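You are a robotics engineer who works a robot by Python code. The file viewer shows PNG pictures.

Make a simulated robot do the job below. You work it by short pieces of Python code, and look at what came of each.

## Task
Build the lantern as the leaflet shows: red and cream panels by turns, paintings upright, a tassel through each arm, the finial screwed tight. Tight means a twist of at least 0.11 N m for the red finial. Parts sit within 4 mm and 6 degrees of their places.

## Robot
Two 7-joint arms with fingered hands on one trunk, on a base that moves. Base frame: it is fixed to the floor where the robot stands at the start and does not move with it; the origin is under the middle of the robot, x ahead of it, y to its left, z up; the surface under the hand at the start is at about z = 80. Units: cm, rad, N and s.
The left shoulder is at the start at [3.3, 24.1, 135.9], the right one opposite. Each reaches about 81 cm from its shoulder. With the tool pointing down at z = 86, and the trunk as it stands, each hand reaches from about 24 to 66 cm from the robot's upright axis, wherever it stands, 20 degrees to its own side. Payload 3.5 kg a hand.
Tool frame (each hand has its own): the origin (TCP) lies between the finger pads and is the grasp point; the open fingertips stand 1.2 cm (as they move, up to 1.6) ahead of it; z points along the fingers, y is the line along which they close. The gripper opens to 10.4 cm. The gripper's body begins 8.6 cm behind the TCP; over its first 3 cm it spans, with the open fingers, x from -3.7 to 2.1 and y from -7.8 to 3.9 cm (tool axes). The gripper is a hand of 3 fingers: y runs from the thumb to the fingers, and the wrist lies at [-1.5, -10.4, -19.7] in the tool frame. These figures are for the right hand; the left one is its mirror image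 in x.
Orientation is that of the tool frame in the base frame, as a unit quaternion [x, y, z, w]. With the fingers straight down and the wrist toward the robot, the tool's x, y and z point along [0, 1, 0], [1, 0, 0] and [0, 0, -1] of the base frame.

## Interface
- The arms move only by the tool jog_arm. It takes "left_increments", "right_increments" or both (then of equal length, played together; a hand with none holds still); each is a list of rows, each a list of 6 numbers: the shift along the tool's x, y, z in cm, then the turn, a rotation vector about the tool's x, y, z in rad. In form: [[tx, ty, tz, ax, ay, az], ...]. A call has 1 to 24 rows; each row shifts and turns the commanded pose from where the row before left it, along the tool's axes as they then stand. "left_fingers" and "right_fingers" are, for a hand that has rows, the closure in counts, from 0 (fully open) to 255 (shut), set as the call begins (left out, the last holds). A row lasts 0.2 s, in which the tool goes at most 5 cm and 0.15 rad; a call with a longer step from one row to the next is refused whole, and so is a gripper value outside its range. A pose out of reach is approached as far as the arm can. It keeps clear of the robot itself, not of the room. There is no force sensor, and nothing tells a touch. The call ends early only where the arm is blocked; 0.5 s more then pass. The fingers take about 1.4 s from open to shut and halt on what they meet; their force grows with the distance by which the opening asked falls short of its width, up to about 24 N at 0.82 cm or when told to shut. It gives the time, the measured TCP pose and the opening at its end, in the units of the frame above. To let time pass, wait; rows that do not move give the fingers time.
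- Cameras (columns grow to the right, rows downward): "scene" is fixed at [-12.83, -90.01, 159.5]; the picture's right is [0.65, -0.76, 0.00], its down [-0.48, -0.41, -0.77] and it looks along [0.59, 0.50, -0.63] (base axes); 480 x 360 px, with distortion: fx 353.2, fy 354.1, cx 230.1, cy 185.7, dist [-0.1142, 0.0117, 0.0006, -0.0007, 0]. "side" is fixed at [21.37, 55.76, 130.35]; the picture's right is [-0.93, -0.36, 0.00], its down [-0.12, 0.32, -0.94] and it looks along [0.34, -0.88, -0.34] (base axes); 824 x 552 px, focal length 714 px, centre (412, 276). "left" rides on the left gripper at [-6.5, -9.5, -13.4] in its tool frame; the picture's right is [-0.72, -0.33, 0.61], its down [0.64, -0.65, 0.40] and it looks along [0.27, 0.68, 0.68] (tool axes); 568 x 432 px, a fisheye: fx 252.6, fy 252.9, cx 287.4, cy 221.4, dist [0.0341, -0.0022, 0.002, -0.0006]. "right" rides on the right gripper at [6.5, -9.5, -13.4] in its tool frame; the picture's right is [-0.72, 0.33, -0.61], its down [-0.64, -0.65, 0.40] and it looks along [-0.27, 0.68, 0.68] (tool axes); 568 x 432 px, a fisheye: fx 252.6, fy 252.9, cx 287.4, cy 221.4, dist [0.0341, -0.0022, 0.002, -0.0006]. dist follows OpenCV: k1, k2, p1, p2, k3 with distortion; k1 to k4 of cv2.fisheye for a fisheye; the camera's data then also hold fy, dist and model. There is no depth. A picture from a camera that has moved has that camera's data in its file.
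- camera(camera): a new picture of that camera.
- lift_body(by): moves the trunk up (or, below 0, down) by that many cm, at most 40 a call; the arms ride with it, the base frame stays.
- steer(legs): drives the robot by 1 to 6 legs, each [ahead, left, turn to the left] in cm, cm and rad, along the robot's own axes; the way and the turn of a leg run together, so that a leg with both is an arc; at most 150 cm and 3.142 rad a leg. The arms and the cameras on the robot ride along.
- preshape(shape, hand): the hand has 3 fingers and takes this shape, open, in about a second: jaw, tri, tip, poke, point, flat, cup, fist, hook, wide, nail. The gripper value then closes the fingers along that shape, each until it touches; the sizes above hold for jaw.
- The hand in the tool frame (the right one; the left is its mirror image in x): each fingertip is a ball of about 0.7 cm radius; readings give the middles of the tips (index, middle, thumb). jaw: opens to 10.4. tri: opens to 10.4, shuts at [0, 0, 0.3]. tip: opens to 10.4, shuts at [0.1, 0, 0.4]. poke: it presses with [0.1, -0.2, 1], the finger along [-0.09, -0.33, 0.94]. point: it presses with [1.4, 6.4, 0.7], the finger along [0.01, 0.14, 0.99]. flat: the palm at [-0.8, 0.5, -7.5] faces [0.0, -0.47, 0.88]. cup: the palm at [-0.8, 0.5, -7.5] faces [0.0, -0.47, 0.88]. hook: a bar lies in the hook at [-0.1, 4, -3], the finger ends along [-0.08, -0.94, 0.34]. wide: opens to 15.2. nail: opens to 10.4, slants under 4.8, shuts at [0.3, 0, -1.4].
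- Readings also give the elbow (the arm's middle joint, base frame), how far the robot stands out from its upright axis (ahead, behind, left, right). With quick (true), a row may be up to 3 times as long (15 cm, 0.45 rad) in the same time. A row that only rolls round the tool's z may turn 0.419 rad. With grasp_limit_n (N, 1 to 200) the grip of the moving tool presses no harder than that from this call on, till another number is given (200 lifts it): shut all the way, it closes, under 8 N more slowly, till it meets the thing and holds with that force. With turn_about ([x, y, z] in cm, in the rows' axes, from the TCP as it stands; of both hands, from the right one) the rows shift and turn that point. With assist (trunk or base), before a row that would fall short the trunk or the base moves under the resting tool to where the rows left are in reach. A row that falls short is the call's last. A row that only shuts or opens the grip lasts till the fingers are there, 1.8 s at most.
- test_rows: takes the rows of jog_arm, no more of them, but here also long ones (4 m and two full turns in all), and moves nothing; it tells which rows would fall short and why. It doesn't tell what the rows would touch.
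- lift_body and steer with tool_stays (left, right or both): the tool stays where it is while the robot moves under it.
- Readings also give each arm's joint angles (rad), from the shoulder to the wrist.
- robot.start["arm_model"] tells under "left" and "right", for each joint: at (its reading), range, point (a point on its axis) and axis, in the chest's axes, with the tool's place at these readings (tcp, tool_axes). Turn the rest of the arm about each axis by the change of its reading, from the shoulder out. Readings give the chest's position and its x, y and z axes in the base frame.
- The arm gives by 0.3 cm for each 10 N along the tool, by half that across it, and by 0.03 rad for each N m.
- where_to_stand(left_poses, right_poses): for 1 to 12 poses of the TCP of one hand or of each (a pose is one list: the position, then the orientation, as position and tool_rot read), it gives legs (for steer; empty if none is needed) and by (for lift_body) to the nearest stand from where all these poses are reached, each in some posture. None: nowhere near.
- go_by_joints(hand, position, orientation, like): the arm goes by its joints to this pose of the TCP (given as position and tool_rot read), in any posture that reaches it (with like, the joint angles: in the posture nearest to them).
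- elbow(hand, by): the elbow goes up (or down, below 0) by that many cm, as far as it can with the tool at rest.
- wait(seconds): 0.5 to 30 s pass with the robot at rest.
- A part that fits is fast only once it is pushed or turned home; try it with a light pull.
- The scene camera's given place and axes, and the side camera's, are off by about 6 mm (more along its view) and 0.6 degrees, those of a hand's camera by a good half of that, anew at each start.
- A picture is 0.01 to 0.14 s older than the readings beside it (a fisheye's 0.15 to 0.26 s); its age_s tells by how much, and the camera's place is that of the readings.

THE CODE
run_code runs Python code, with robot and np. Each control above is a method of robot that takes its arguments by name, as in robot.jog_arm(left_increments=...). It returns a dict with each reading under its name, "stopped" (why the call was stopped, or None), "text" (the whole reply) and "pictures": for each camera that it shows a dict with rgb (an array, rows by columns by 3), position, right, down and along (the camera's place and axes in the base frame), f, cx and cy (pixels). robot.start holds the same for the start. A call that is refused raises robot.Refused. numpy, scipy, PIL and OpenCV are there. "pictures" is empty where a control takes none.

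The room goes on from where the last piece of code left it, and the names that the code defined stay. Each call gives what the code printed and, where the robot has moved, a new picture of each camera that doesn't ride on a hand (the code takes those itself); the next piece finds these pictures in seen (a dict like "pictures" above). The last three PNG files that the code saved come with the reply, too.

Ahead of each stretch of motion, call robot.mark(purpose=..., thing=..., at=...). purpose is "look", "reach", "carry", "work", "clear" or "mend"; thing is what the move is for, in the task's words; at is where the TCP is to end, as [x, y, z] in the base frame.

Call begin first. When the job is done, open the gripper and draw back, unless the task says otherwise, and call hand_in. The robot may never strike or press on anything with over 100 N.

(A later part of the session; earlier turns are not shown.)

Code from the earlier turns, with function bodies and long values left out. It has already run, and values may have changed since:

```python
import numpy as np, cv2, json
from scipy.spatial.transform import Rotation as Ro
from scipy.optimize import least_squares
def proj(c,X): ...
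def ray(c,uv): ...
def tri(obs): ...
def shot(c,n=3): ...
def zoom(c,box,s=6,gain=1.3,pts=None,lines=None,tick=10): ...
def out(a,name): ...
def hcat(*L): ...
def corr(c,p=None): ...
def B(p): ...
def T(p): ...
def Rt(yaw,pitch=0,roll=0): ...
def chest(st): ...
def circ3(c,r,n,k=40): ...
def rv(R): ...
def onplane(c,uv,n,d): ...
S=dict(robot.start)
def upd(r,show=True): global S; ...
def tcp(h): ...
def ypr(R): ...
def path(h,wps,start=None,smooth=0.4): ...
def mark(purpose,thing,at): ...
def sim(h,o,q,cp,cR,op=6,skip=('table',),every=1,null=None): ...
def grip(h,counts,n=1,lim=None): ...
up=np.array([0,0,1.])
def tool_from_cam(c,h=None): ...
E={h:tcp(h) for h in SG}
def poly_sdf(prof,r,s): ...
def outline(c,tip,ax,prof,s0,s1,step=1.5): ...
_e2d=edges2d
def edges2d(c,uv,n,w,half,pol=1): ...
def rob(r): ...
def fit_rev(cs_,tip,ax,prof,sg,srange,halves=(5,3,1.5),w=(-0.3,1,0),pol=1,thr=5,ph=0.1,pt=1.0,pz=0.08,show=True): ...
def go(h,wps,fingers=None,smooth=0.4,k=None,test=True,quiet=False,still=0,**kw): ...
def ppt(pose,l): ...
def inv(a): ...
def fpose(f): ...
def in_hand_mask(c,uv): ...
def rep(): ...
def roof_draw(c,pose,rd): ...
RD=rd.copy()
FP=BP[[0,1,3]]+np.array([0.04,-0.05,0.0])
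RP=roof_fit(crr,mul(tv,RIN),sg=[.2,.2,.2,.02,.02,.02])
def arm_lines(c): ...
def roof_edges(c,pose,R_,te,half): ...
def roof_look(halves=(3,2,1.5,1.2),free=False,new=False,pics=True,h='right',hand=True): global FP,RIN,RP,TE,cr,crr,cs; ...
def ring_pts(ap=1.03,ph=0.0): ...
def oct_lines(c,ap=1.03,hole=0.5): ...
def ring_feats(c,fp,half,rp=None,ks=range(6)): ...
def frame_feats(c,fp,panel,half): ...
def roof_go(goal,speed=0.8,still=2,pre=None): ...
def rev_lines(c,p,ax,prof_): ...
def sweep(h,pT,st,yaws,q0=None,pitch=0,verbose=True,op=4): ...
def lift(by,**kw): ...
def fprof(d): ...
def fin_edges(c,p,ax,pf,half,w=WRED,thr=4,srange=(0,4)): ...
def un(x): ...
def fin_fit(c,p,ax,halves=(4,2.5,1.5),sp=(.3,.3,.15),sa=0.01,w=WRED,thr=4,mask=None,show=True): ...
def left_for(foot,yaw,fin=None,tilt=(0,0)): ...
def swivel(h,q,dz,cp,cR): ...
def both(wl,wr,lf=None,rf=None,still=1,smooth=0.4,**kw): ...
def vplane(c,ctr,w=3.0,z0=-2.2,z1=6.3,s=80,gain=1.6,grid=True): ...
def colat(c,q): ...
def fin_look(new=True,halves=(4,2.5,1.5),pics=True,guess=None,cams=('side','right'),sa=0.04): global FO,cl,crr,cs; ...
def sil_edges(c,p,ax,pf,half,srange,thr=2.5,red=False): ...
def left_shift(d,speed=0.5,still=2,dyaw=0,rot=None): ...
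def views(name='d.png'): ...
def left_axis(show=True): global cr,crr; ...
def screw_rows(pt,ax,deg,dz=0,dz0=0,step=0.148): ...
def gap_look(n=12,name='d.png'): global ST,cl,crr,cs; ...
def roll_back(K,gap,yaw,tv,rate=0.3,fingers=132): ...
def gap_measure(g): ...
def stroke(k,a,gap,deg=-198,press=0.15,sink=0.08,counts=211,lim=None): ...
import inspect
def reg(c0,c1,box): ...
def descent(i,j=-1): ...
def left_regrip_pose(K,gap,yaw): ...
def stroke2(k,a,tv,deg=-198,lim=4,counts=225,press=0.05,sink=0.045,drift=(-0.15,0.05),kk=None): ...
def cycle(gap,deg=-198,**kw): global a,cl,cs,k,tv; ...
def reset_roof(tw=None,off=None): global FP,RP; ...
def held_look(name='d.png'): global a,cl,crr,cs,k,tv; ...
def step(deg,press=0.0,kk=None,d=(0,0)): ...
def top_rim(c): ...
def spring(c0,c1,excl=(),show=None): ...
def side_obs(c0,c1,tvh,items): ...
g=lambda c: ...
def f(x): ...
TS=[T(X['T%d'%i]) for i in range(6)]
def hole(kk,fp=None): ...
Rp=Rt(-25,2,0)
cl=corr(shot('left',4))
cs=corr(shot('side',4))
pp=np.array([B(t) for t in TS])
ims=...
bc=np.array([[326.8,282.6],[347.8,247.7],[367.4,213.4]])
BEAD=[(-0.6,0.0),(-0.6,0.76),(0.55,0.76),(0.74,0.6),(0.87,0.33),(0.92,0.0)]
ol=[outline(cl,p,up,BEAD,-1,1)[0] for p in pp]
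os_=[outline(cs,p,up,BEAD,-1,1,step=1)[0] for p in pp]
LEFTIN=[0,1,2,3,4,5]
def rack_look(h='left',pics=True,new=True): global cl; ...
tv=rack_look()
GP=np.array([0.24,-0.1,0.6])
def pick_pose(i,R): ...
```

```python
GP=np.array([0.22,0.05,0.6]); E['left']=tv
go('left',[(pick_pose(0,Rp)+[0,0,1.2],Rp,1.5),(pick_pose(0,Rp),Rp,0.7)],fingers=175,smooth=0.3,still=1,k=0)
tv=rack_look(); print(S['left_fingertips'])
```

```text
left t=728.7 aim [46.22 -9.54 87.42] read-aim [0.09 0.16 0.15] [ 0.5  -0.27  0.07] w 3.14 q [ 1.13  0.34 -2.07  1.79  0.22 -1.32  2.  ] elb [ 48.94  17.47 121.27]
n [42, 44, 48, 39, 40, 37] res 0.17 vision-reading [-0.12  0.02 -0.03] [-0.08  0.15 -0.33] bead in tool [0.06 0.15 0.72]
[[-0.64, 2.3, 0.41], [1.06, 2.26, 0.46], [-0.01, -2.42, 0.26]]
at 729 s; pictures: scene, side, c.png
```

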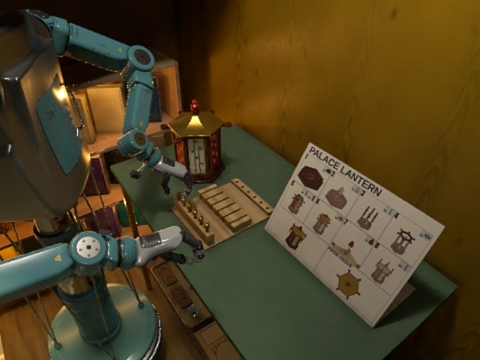

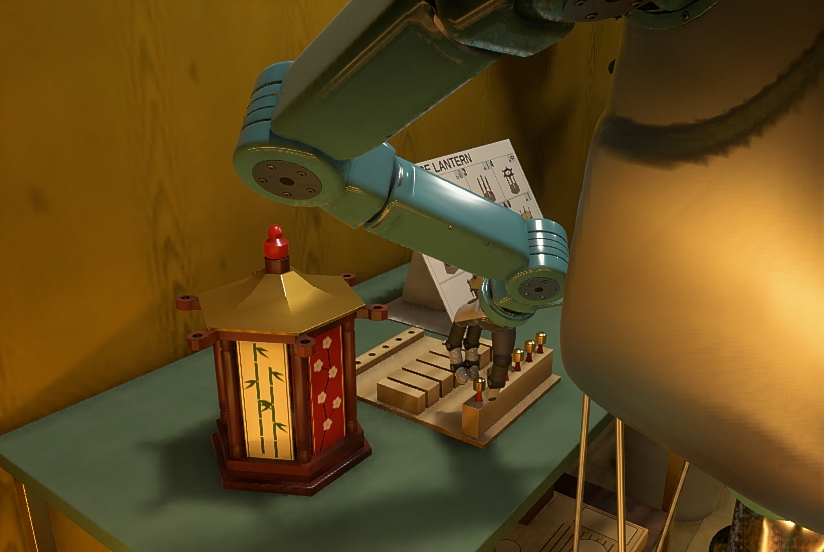

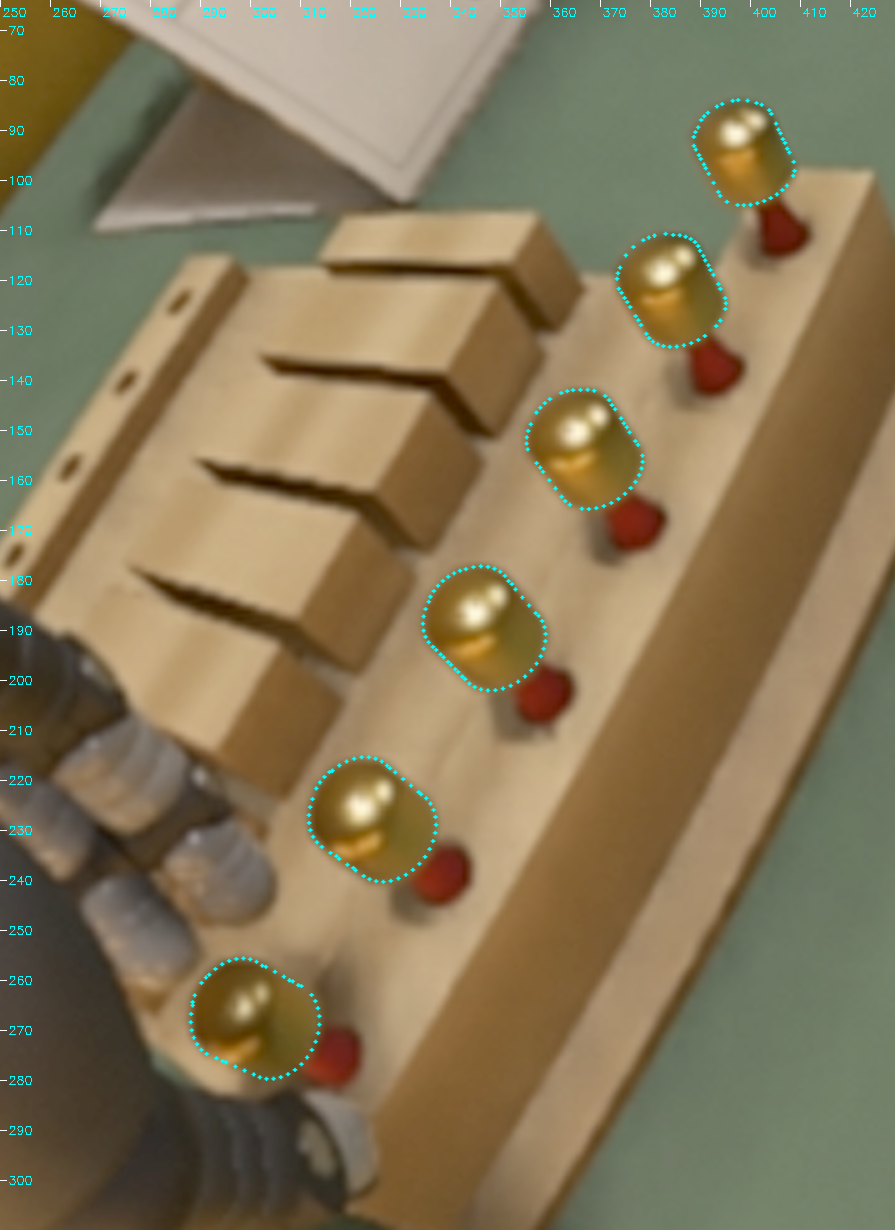

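```python
b=ppt(inv(tv),B(TS[0]))[0]; d=b-GP
upd(robot.jog_arm(left_increments=[[float(x) for x in d]+[0,0,0]]))
grip('left',250,n=1,lim=6); tv=rack_look(); cs=corr(shot('side',2))
out(hcat(zoom(cl,(260,220,340,310),9,1.5),zoom(cs,(440,330,530,420),9,1.5,pts=outline(cs,pp[0],up,BEAD,-1,1,step=1)[0])),'a.png')
```

```text
left t=730.9 width 0.98 [[-0.68, 0.79, 0.42], [1.09, 0.93, 0.41], [0.03, -1.53, 0.18]]
n [21, 42, 45, 47, 36, 34] res 0.16 vision-reading [-0.11 -0.04 -0.13] [-0.21  0.04 -0.44] bead in tool [0.2  0.03 0.54]
at 731 s; pictures: scene, side, c.png, a.png
```

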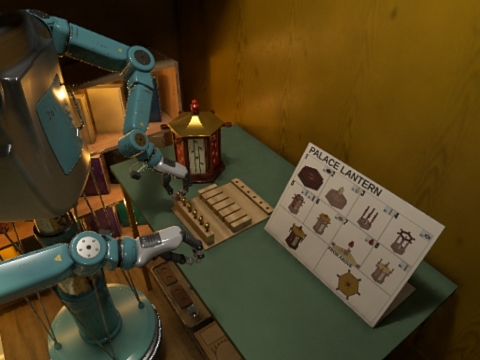

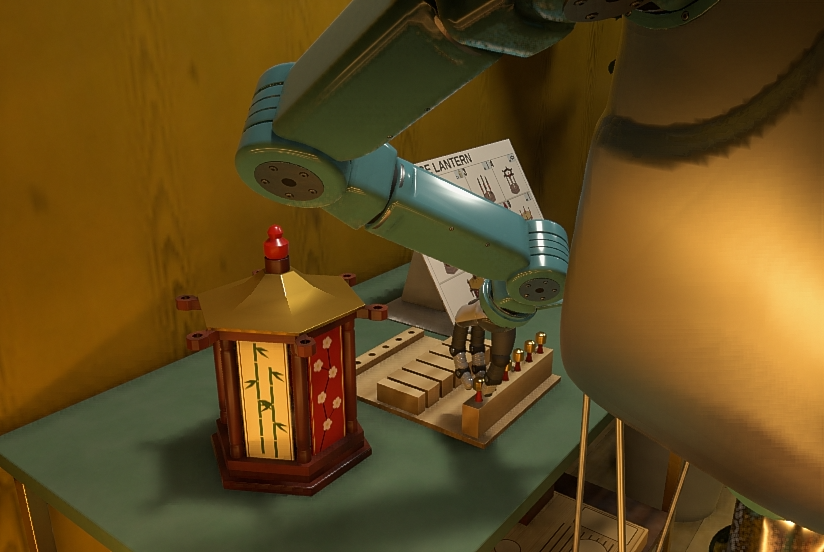

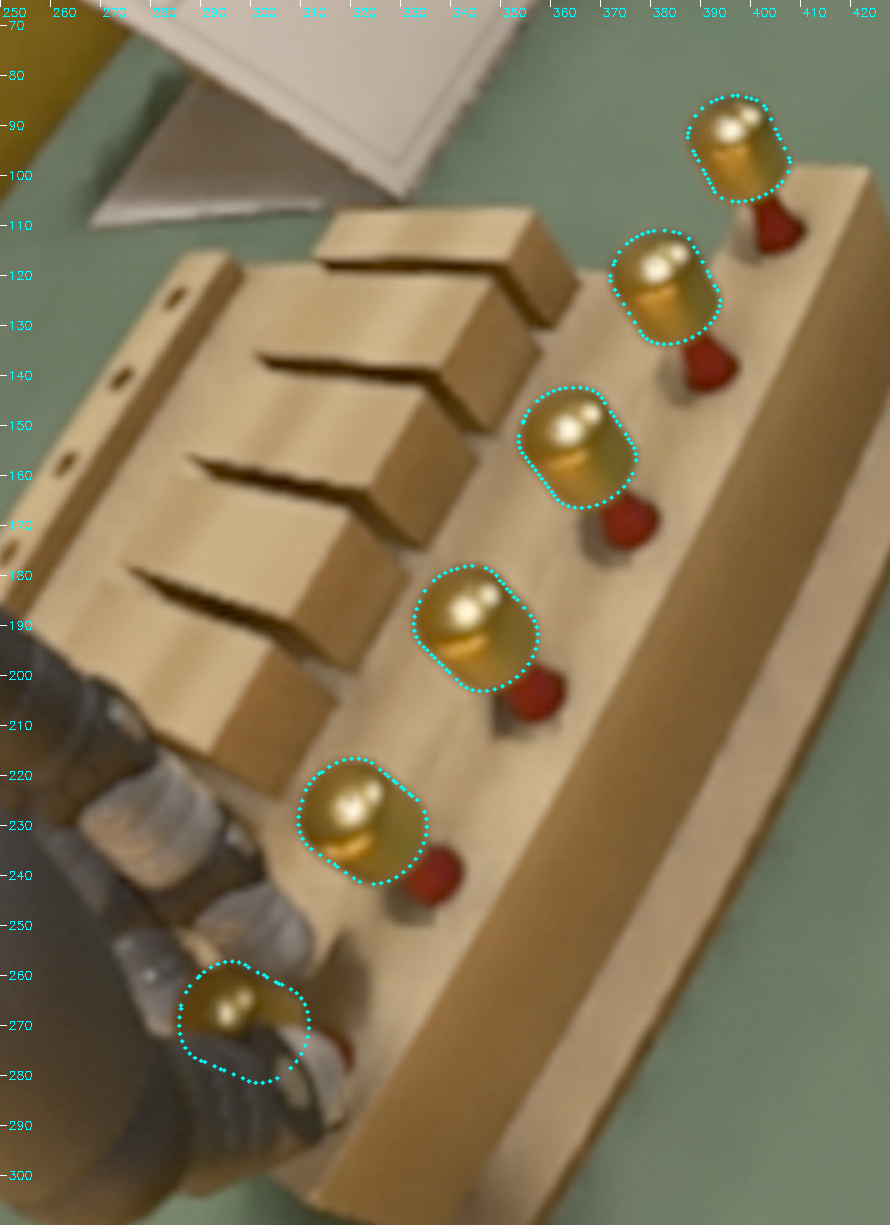

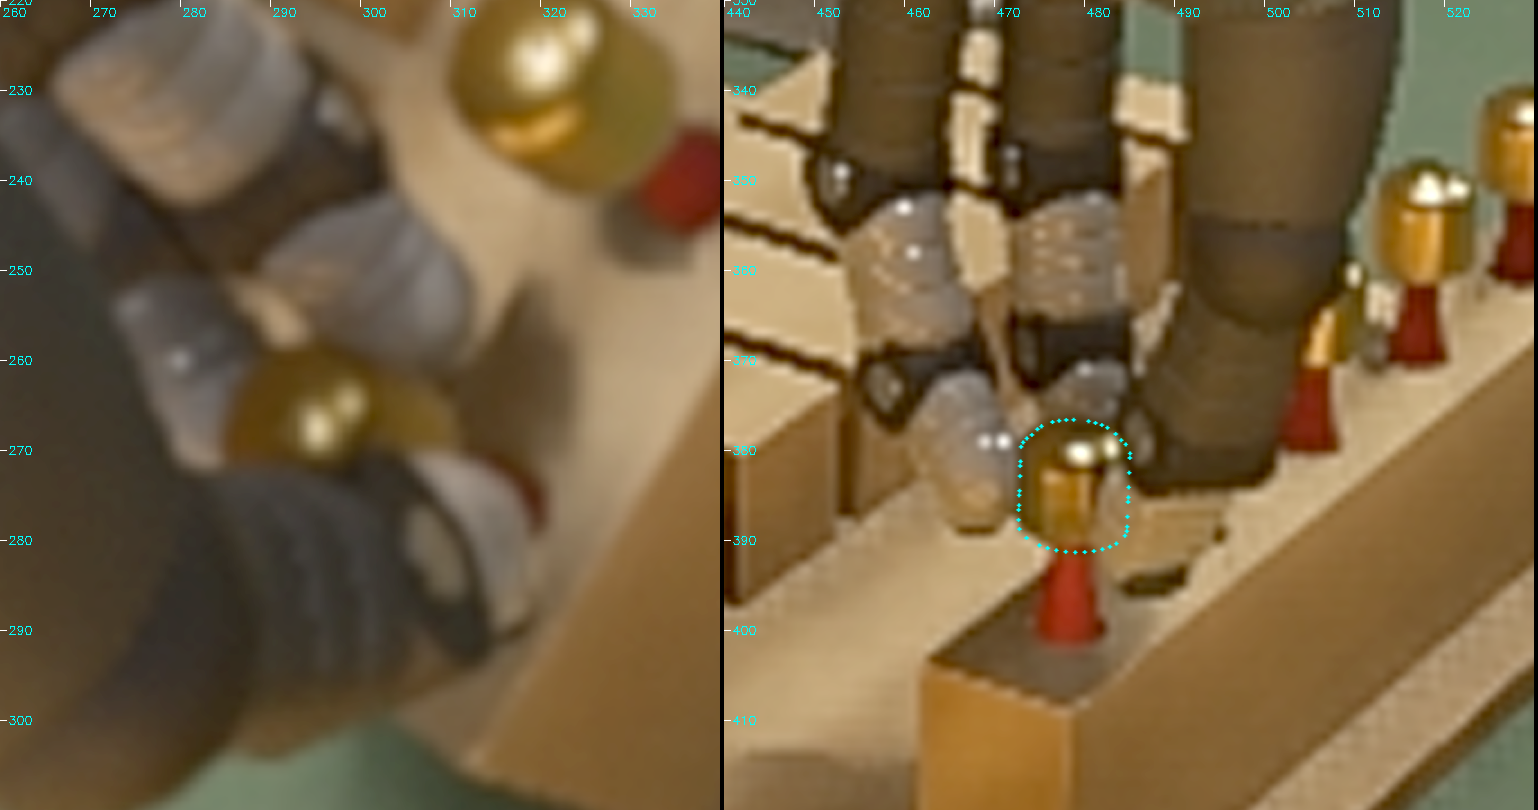

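```python
E['left']=tv; p0=T(tv[0]); mark('carry','tassel',hole(0)+[0,0,1.9])
go('left',[(p0+[0,0,1],tv[1],0.6),(p0+[0,0,5],tv[1],1.2),(p0+[0,0,7.5],tv[1],1.6)],smooth=0.3,still=1,k=0)
LEFTIN=[1,2,3,4,5]; tv=rack_look(pics=False); cl=rack_look.c; cs=corr(shot('side',2))
bp=ppt(tv,np.array([0.2,0.03,0.54]))[0]
out(hcat(zoom(cl,(270,230,380,330),8,1.5),vplane(cs,bp,w=2.5,z0=-8,z1=2,s=80,gain=1.4)[0]),'a.png')
```

```text
left t=733.1 aim [46.25 -9.54 94.86] read-aim [-0.02 -0.07  0.17] [ 0.21 -0.04  0.44] w 0.93 q [ 1.27  0.39 -2.01  2.01  0.35 -1.45  1.96] elb [ 50.9   18.32 125.16]
n [33, 33, 35, 34, 29] res 0.14 vision-reading [-0.05  0.11 -0.16] [ 0.05  0.03 -0.23] bead in tool [-2.99  1.34  8.06]
at 733 s; pictures: scene, side, a.png
```

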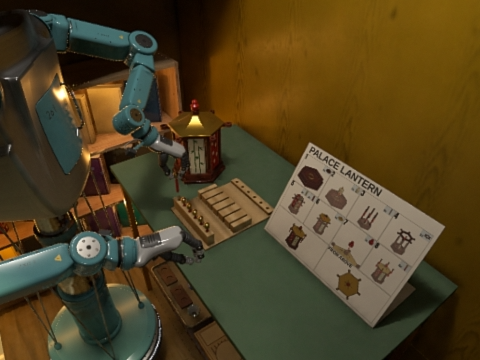

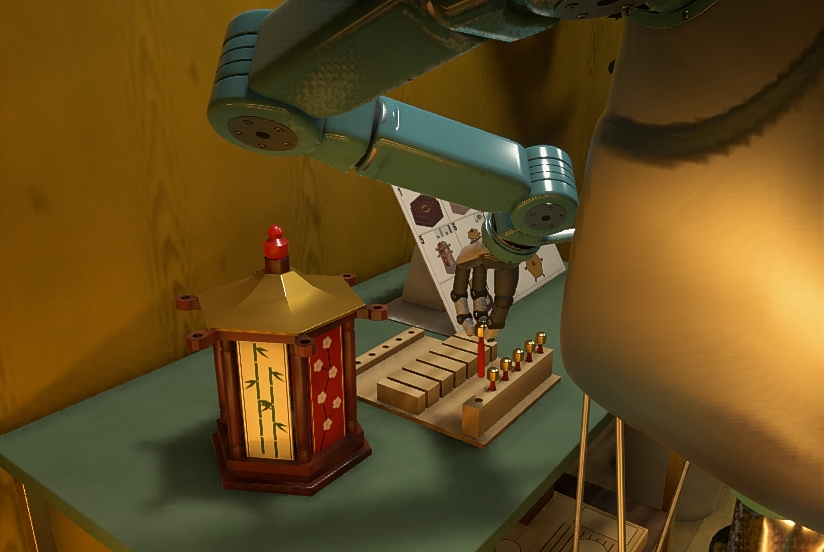

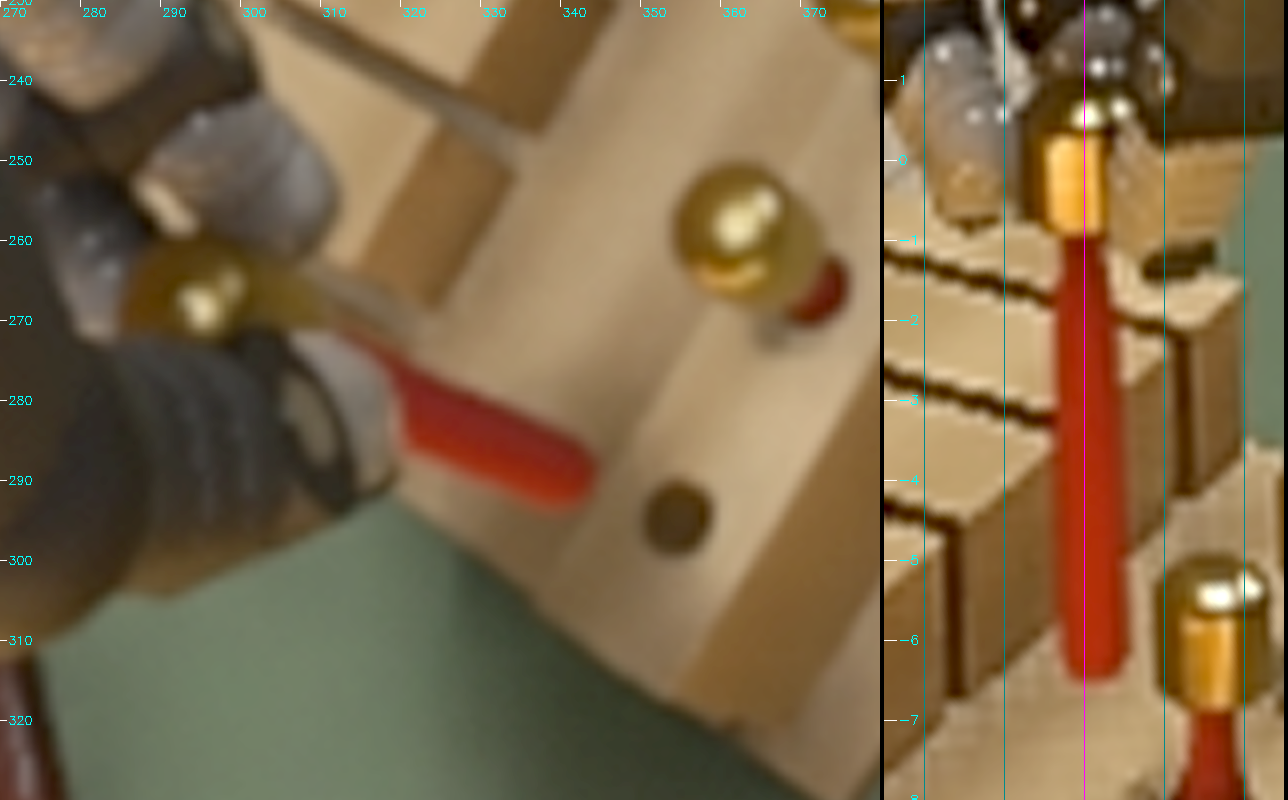

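```python
TP=[(0,0.0),(0,0.29),(0.35,0.42),(1.0,0.43),(4.2,0.39),(5.4,0.28),(5.8,0.25)]
tip=bp-up*6.4
t_,A_,ed=fit_rev([cl,cs],tip,up.astype(float),TP,6.4,(0,3.6),halves=(3,2,1.5),ph=0.06,pz=0.15)
TIN=(ppt(inv(tv),t_)[0],tv[1].T@A_); print(TIN)
def tas_lines(c,t,A): return outline(c,t,A,TP,0,5.8,step=1)[0]
out(hcat(zoom(cl,(290,250,370,320),10,1.5,pts=tas_lines(cl,t_,A_)),zoom(cs,(460,315,505,385),10,1.5,pts=tas_lines(cs,t_,A_))),'a.png')
```

```text
tip [46.13 -9.31 87.95] tilt [1.76 0.13] n [40, 41] shift [ 0.17 -0.06 -0.02 -0.03  0.02  0.    0.01] sd [0.03 0.03 0.07]
(array([ 0.07, -0.36,  6.91]), array([ 0.03,  0.06, -1.  ]))
at 733 s; pictures: a.png
```

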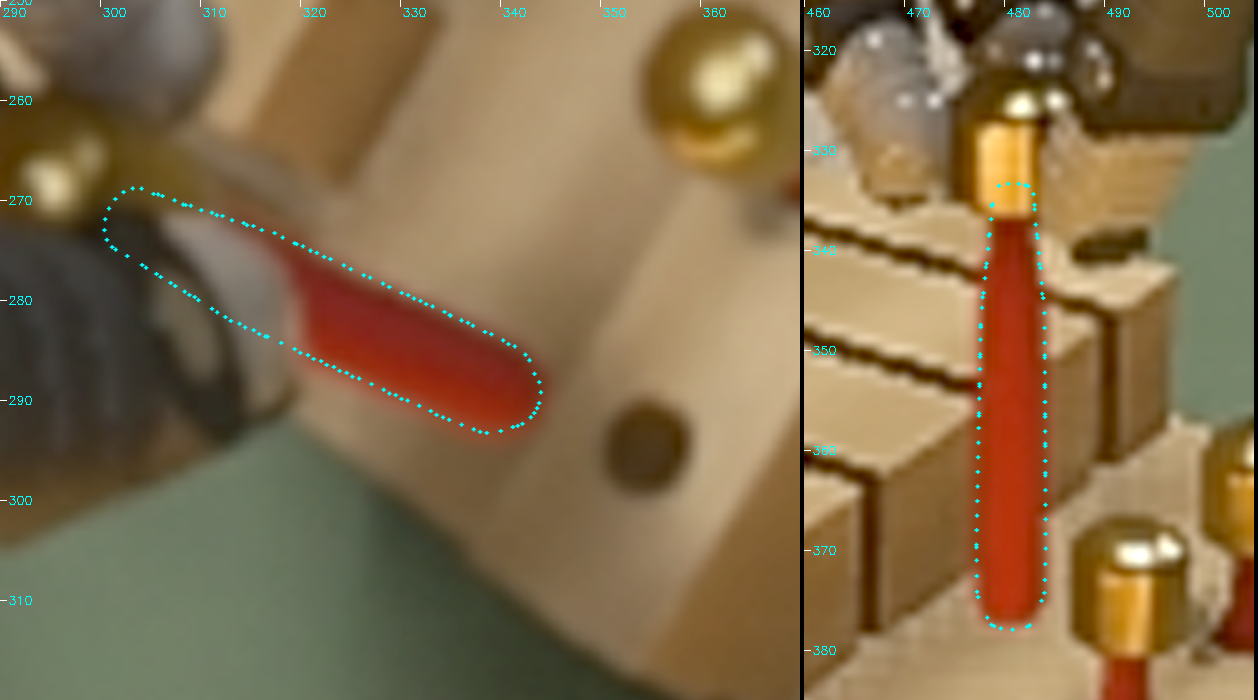

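```python
def tas_pose(tipT,yaw):
    R=Rt(yaw,2,0); w=np.cross(R@TIN[1],up); R=Ro.from_rotvec(w/np.linalg.norm(w)*np.arcsin(np.linalg.norm(w))).as_matrix()@R
    return np.array(tipT)-T(R@TIN[0]),R
E['left']=tv; ph_,Rh_=tas_pose(hole(0)+[0,0,1.1],-30); print(ph_,ypr(Rh_))
wps=[((49,-9.5,105),Rp,4),((62,-4,110.5),Rt(-25,3),4.5),((71.8,5,110.3),Rh_,4),(ph_+[0,-0.3,1.2],Rh_,3),(ph_,Rh_,1)]
st,o=path('left',wps,start=E['left']); cp,cR=chest(S); sim('left',o,np.array(S['left_joint angles']),cp,cR,op=1.5,every=2)
print(np.array([T(ppt(x,TIN[0])[0]) for x in o]))
```

```text
[ 73.38  12.51 107.23] [-30.07   3.52   1.47]
0 [46.45 -9.49 95.84] e0.00 [ 1.28  0.4  -2.    2.03  0.37 -1.46  1.95] elb z 125.7 tassels (6.8, 7)
2 [ 48.2   -9.46 101.87] e0.00 [ 1.41  0.47 -1.92  2.13  0.51 -1.49  1.88] elb z 129.5 arms (9.5, 8)
4 [ 53.2   -7.72 106.78] e0.00 [ 1.54  0.62 -1.86  2.15  0.64 -1.39  1.74] elb z 133.3 lantern (8.8, 8)
6 [ 60.38  -4.51 109.66] e0.00 [ 1.63  0.79 -1.84  2.05  0.74 -1.21  1.51] elb z 135.7 lantern (9.0, 8)
8 [ 66.41   0.05 110.41] e0.00 [ 1.67  0.93 -1.86  1.93  0.83 -1.02  1.26] elb z 136.3 lantern (5.8, 12)
10 [ 71.25   5.2  110.09] e0.00 [ 1.68  1.04 -1.89  1.8   0.94 -0.84  0.99] elb z 136.4 lantern (5.6, 12)
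12 [ 72.97  10.36 108.86] e0.00 [ 1.68  1.15 -1.92  1.75  1.   -0.73  0.83] elb z 136.0 lantern (7.2, 12)
14 [ 73.38  12.45 107.48] e0.01 [ 1.65  1.19 -1.94  1.72  1.01 -0.67  0.78] elb z 135.6 lantern (6.7, 12)
15 [ 73.38  12.51 107.23] e0.00 [ 1.65  1.19 -1.94  1.72  1.01 -0.67  0.79] elb z 135.5 lantern (6.5, 12)
[[ 46.39  -9.32  88.93]
 [ 47.08  -9.33  91.42]
 [ 48.13  -9.32  94.96]
 [ 50.09  -8.8   97.85]
 [ 53.16  -7.62  99.86]
 [ 56.83  -6.09 101.4 ]
 [ 60.4   -4.43 102.74]
 [ 63.62  -2.34 103.43]
 [ 66.5    0.17 103.49]
 [ 69.29   2.76 103.43]
 [ 71.41   5.37 103.17]
 [ 72.6    8.03 102.65]
 [ 73.15  10.54 101.94]
 [ 73.48  12.13 101.16]
 [ 73.56  12.63 100.57]
 [ 73.56  12.69 100.32]]
at 733 s; pictures: none, as the robot has not moved
```

```python
go('left',wps,still=2,k=0)
reset_roof.off=(0.13,-0.05); reset_roof.tw=-0.1; reset_roof()
cs=corr(shot('side',3)); cl=corr(shot('left',2)); k,a,tv=left_axis(False); c=left_axis.c
t0=ppt(tv,TIN[0])[0]; A0=tv[1]@TIN[1]; print(T(tv[0]-tcp('left')[0]),T(t0),hole(0,FP))
out(hcat(zoom(c,(290,240,400,340),8,1.5,pts=tas_lines(c,t0,A0),lines=arm_lines(c)),zoom(cs,(160,215,220,315),8,1.5,pts=tas_lines(cs,t0,A0),lines=arm_lines(cs))),'a.png'); out(zoom(c,(0,0,568,432),2,1.4,lines=arm_lines(c)+roof_draw(c,RP,RD)),'b.png')
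```

```text
left t=736.8 aim [ 73.38  12.51 107.23] read-aim [ 0.09  0.22 -0.03] [-0.17  0.11  0.35] w 0.98 q [ 1.61  1.19 -1.9   1.71  1.   -0.67  0.78] elb [ 46.71  39.67 135.01]
n/res [(75, 0.32), (62, 0.13), (56, 0.3), (75, 0.24)] cam [-0.05 -0.16  0.11] [-0.05  0.2   0.05] R,te 10.04 0.36
frame off [ 0.16 -0.01 -0.1 ] | roof vs frame (u,v,z) [0.04 0.04 0.44] tilt [0.53 0.35] yaw -2.09 | in hand moved [0.03 0.12 0.05] [-0.35  0.53 -0.49]
[ 0.15 -0.15 -0.22] [ 73.79  12.77 100.07] [73.62 12.73 99.22]
at 737 s; pictures: scene, side, a.png, b.png
```

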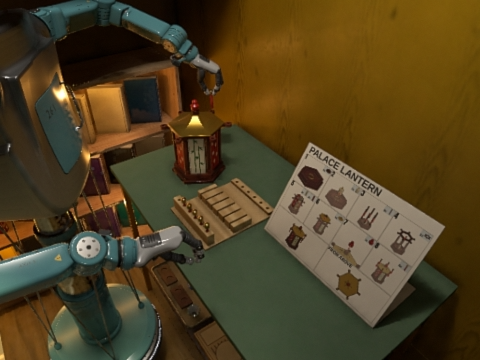

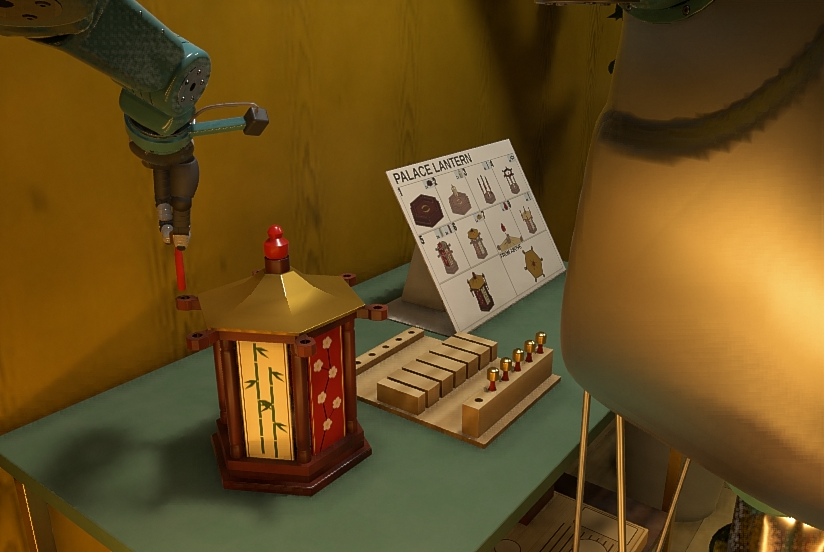

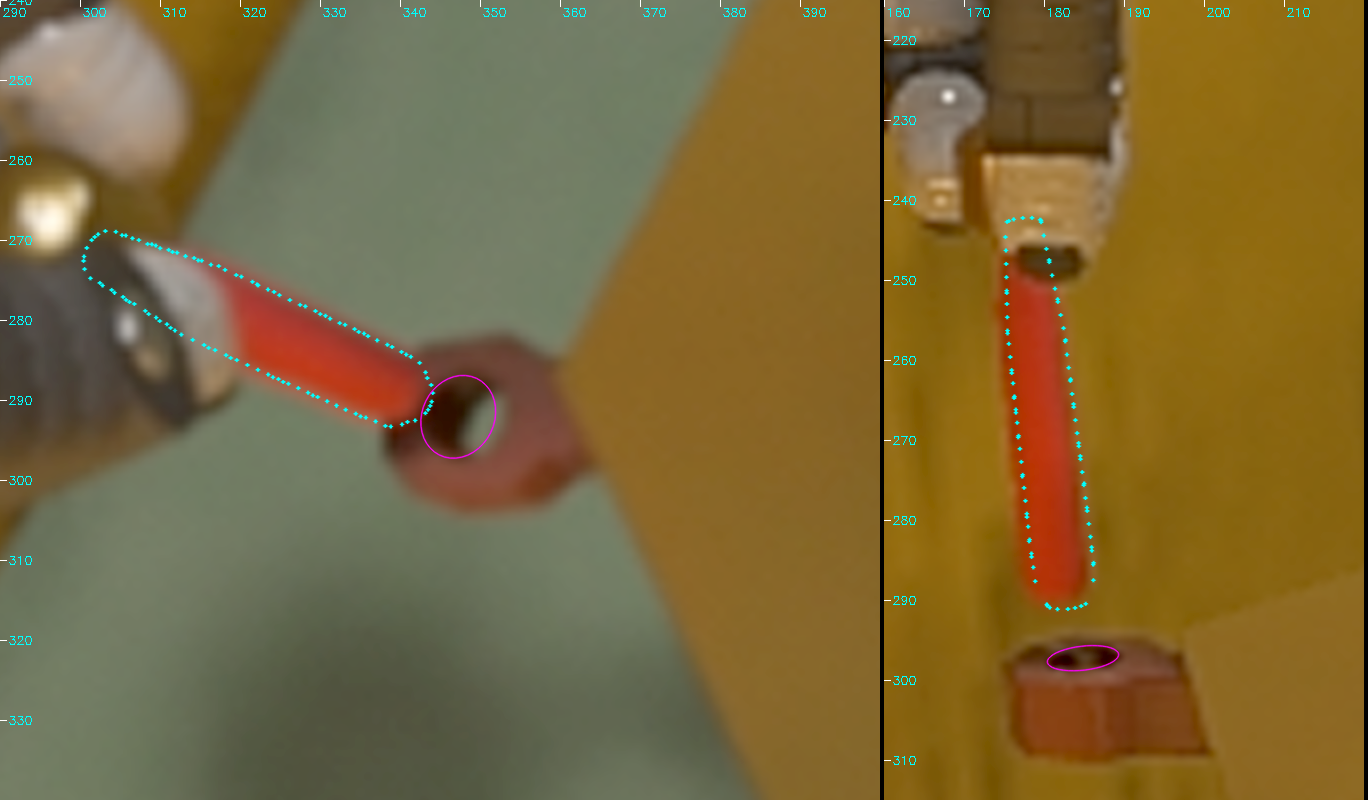

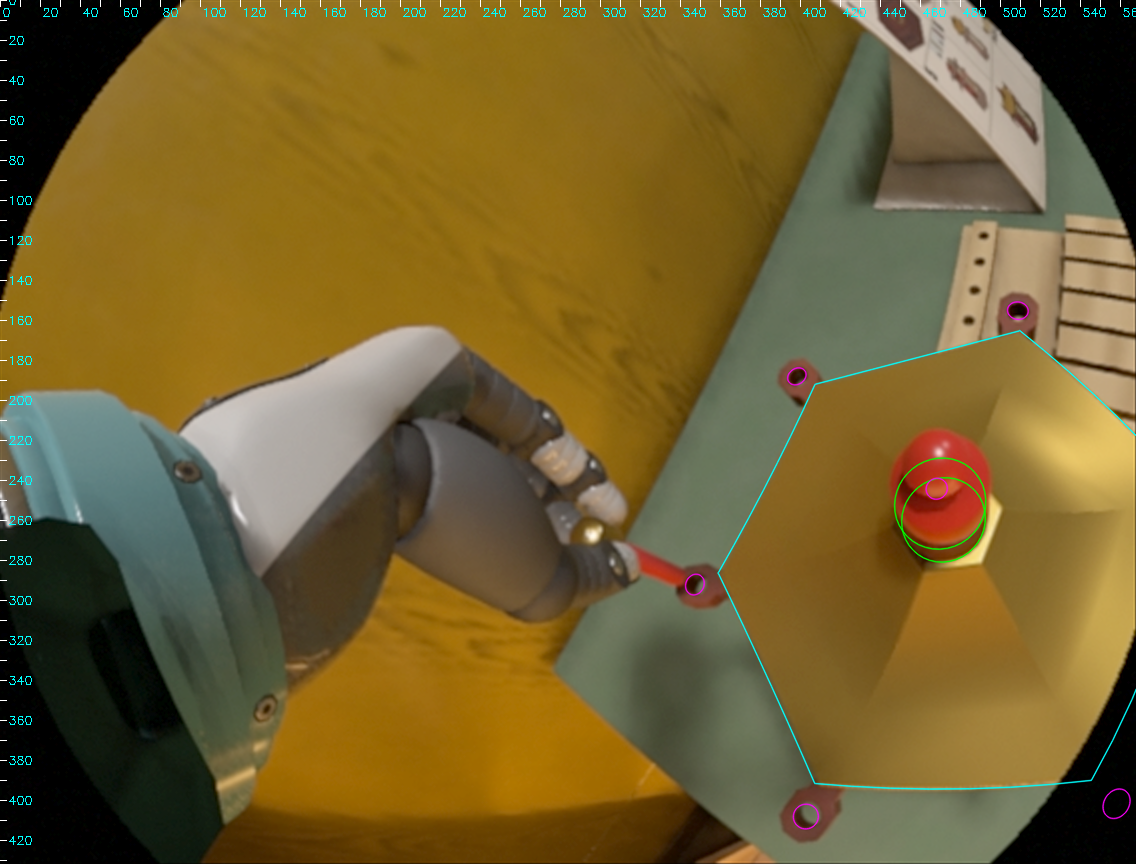

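```python
def red_edges(c,t,A,s0,s1,half):
    uv,n=outline(c,t,A,TP,s0,s1,step=1.2); e,b=edges2d(c,uv,n,(-0.6,1,0),half,1); return uv,n,e,b
def tas_fit(cams,t,A,ph=0.15,pz=0.15,halves=(3,2,1.3),smax=3.6,skip=None):
    """tip and bead of the tassel from its outline"""
    top=t+A*6.4; x=np.zeros(5); e1,e2=B([1,0,0]),B([0,1,0])
    def mk(x):
        tp=t+x[0]*e1+x[1]*e2+x[4]*up; hd=top+x[2]*e1+x[3]*e2+x[4]*up; return tp,(hd-tp)/np.linalg.norm(hd-tp)
    for half in halves:
        tp,Ax=mk(x); ob=[]
        for c in cams:
            uv,n,e,b=red_edges(c,tp,Ax,tas_fit.s0,smax if c['name']=='left' else 4.6,half); ok=(b>max(4,0.35*np.percentile(b,70)))&~in_hand_mask(c,e)
            d=ray(c,uv[ok]); w=c['position']-tp; dp=d-(d@Ax)[:,None]*Ax; wp=w-(w@Ax)*Ax; tt=-(dp@wp)/(dp*dp).sum(1); Q=c['position']+d*tt[:,None]; s_=np.clip((Q-tp)@Ax,0,6.4)
            ob.append((c,Q,s_,e[ok],n[ok]))
        x1=x.copy()
        def f(y):
            d=y-x1; f.r=[]
            for c,Q,s_,e,n in ob:
                w=(s_/6.4)[:,None]; Q2=Q+(1-w)*(d[0]*e1+d[1]*e2)+w*(d[2]*e1+d[3]*e2)+d[4]*up; f.r.append(((proj(c,Q2)-e)*n).sum(1) if len(Q) else np.zeros(0))
            return np.r_[0.5*rob(np.concatenate(f.r)/0.3),y[:2]/0.6,y[2:4]/ph,y[4]/pz]
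        s=least_squares(f,x,x_scale=0.1); x=s.x
    f(x); cov=np.linalg.inv(s.jac.T@s.jac); tp,Ax=mk(x)
    print('  tassel n/res',[(len(r),round(float(np.median(np.abs(r))),2) if len(r) else 0) for r in f.r],'moved',x,'sd',np.sqrt(np.diag(cov))[[0,1,4]],'tilt',np.degrees(T(Ax)[:2]))
    tas_fit.ob=ob; return tp,Ax
tas_fit.s0=0
def local_cam(c,kk):
    x=np.zeros(2); mkc=lambda x:corr(c,np.r_[0,0,0,x,0])
    for half in (2,1.3):
        P_,e,n=ring_feats(mkc(x),fpose(FP),half,rp=RP,ks=[kk]); Pw=ppt(fpose(FP),P_)
        if len(P_)<6: return c
        x=least_squares(lambda y:np.r_[0.6*rob(((proj(mkc(y),Pw)-e)*n).sum(1)/0.4),y/0.002],x,x_scale=0.002).x
    print('  ring n',len(P_),'px',x*252); return mkc(x)
def hole_look(kk,new=True,side=True):
    global cs,cl,TIN,tv,tip,tax
    if new: cs=corr(shot('side',2)); cl=corr(shot('left',2))
    _,_,tv=left_axis(False); c=local_cam(left_axis.c,kk); H=B(hole(kk,FP))
    t0=ppt(tv,TIN[0])[0]; A0=tv[1]@TIN[1]
    tip,tax=tas_fit([c,cs] if side else [c],t0,A0)
    print('tip - hole',T(tip-H),'| vision-reading',T(tv[0]-tcp('left')[0]))
    u=proj(cs,H)[0]; hl=lambda c:[(proj(c,circ3(H,0.5,up)),(255,0,255)),(proj(c,circ3(tip-tax*((tip-H)@up)/(tax@up),0.3,up)),(0,255,0))]
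    out(hcat(zoom(c,(295,250,385,325),9,1.5,pts=np.vstack([o[3] for o in tas_fit.ob[:1]]),lines=hl(c)),zoom(cs,(u[0]-30,u[1]-65,u[0]+30,u[1]+20),8,1.5,pts=tas_lines(cs,tip,tax)[::3],lines=hl(cs))),'a.png')
    return T(tip-H)
d=hole_look(0,new=False)
```

```text
n/res [(75, 0.3), (62, 0.14), (58, 0.32), (75, 0.23)] cam [-0.06 -0.14  0.12] [-0.04  0.23  0.03] R,te 10.04 0.36
frame off [ 0.16 -0.01 -0.1 ] | roof vs frame (u,v,z) [0.03 0.04 0.45] tilt [0.53 0.36] yaw -2.06 | in hand moved [-0.01  0.01  0.01] [-0.01 -0.    0.03]
  ring n 19 px [-0.09  0.03]
  tassel n/res [(56, 0.16), (66, 0.24)] moved [ 0.17  0.03  0.1  -0.05  0.06] sd [0.03 0.02 0.04] tilt [-0.49 -0.61]
tip - hole [0.34 0.06 0.9 ] | vision-reading [ 0.15 -0.14 -0.23]
at 737 s; pictures: a.png
```

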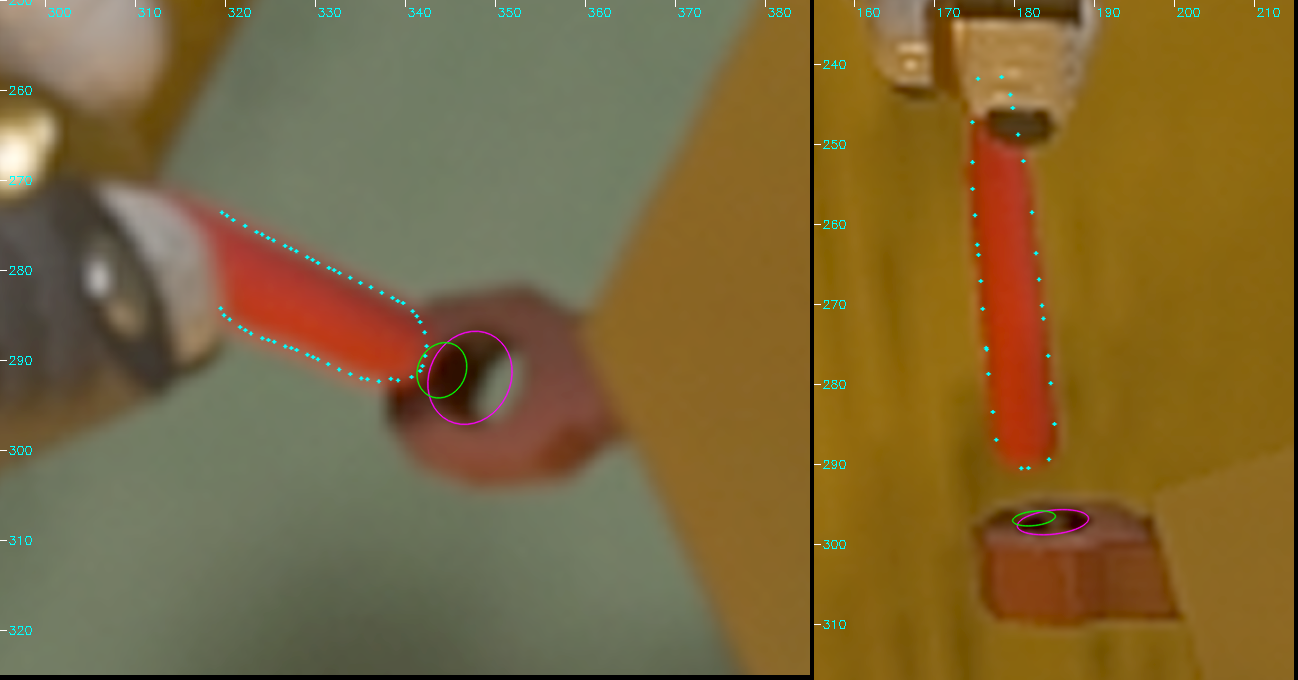

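```python
def shift(ds,speeds,still=1,fingers=None,rot=None):
    e=tcp('left'); E['left']=e; R=e[1] if rot is None else Ro.from_rotvec(B(rot)).as_matrix()@e[1]
    return go('left',[(T(e[0])+np.array(d_),R,v,0.03) for d_,v in zip(ds,speeds)],smooth=0.2,still=still,k=0,fingers=fingers)
TIN=(ppt(inv(tv),tip)[0],tv[1].T@tax)
shift([[-d[0],-d[1],-0.35],[-d[0],-d[1],-(d[2]-0.22)]],[0.4,0.3],still=1)
d=hole_look(0)
```

```text
left t=737.9 aim [ 73.14  12.67 106.52] read-aim [-0.04 -0.09  0.09] [ 0. -0. -0.] w 0.98 q [ 1.59  1.19 -1.9   1.72  0.97 -0.66  0.81] elb [ 47.03  39.56 134.93]
n/res [(72, 0.22), (63, 0.14), (59, 0.17), (71, 0.16)] cam [-0.03  0.08  0.1 ] [ 0.    0.1  -0.16] R,te 10.04 0.36
frame off [ 0.16 -0.01 -0.11] | roof vs frame (u,v,z) [0.01 0.05 0.46] tilt [0.44 0.31] yaw -1.74 | in hand moved [-0.03  0.01  0.01] [ 0.05 -0.09  0.31]
  ring n 20 px [-0.09 -0.06]
  tassel n/res [(52, 0.23), (64, 0.21)] moved [-0.05  0.04  0.07 -0.03 -0.02] sd [0.04 0.02 0.05] tilt [ 0.59 -1.02]
tip - hole [-0.1   0.05  0.3 ] | vision-reading [ 0.13 -0.01 -0.22]
at 738 s; pictures: scene, side, a.png
```

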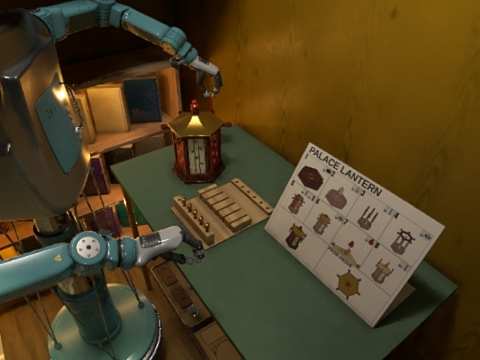

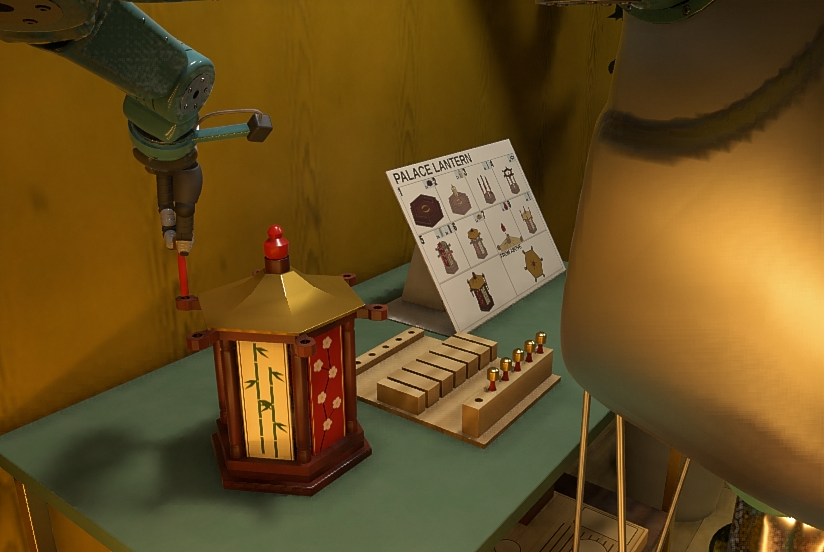

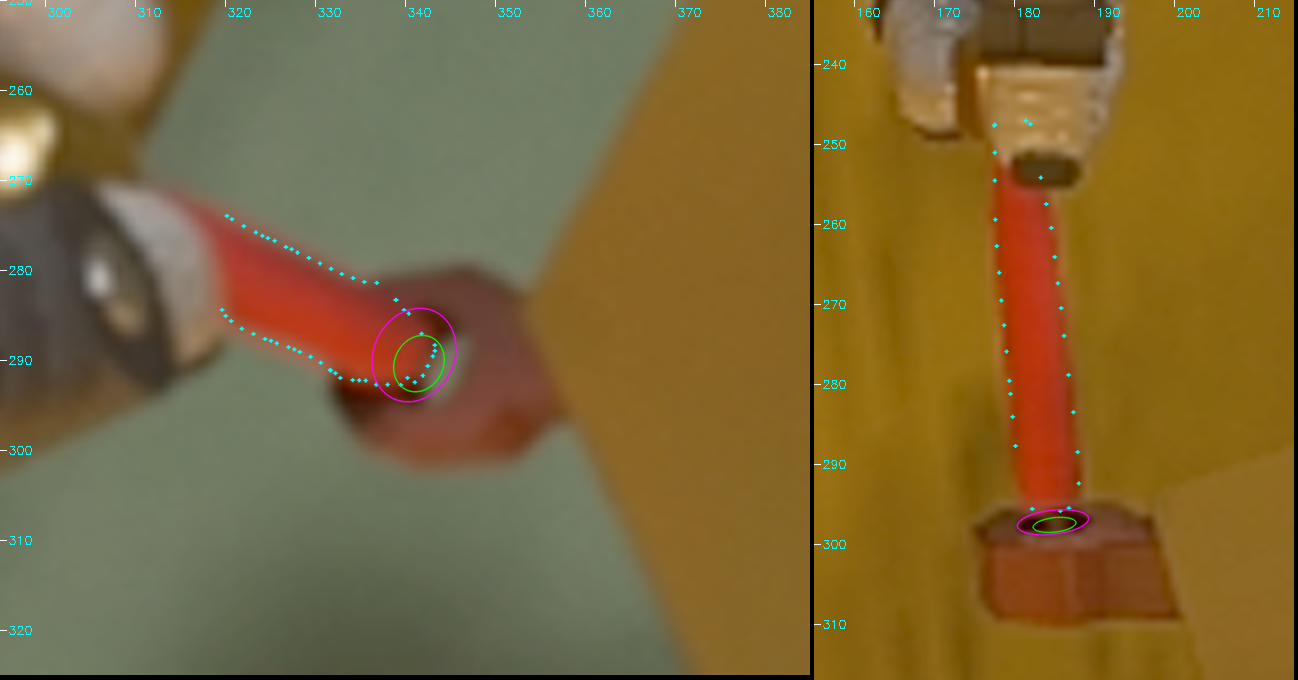

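```python
shift([[0.06,-0.03,-0.2],[0.06,-0.03,-1.0]],[0.25,0.35],still=1)
tas_fit.s0=1.5; d=hole_look(0); tas_fit.s0=0; print(S['left_fingertips'])
```

```text
left t=739.2 aim [ 73.15  12.55 105.61] read-aim [ 0.08  0.02 -0.24] [ 0. -0. -0.] w 0.98 q [ 1.56  1.18 -1.9   1.7   0.94 -0.64  0.83] elb [ 46.89  39.58 134.65]
n/res [(65, 0.29), (54, 0.14), (59, 0.24), (70, 0.26)] cam [-0.   -0.01  0.06] [-0.04  0.13 -0.08] R,te 10.04 0.36
frame off [ 0.16 -0.01 -0.11] | roof vs frame (u,v,z) [ 0.06 -0.    0.41] tilt [0.49 0.31] yaw -1.61 | in hand moved [ 0.06 -0.07 -0.05] [0.   0.05 0.12]
  ring n 14 px [-0.04  0.07]
  tassel n/res [(27, 0.32), (45, 0.26)] moved [-0.05  0.08  0.07 -0.08  0.1 ] sd [0.1  0.06 0.14] tilt [ 0.42 -1.89]
tip - hole [-0.03  0.03 -0.64] | vision-reading [ 0.07 -0.08 -0.03]
[[-0.68, 0.79, 0.42], [1.08, 1.03, 0.42], [0.03, -1.49, 0.22]]
at 739 s; pictures: scene, side, a.png
```

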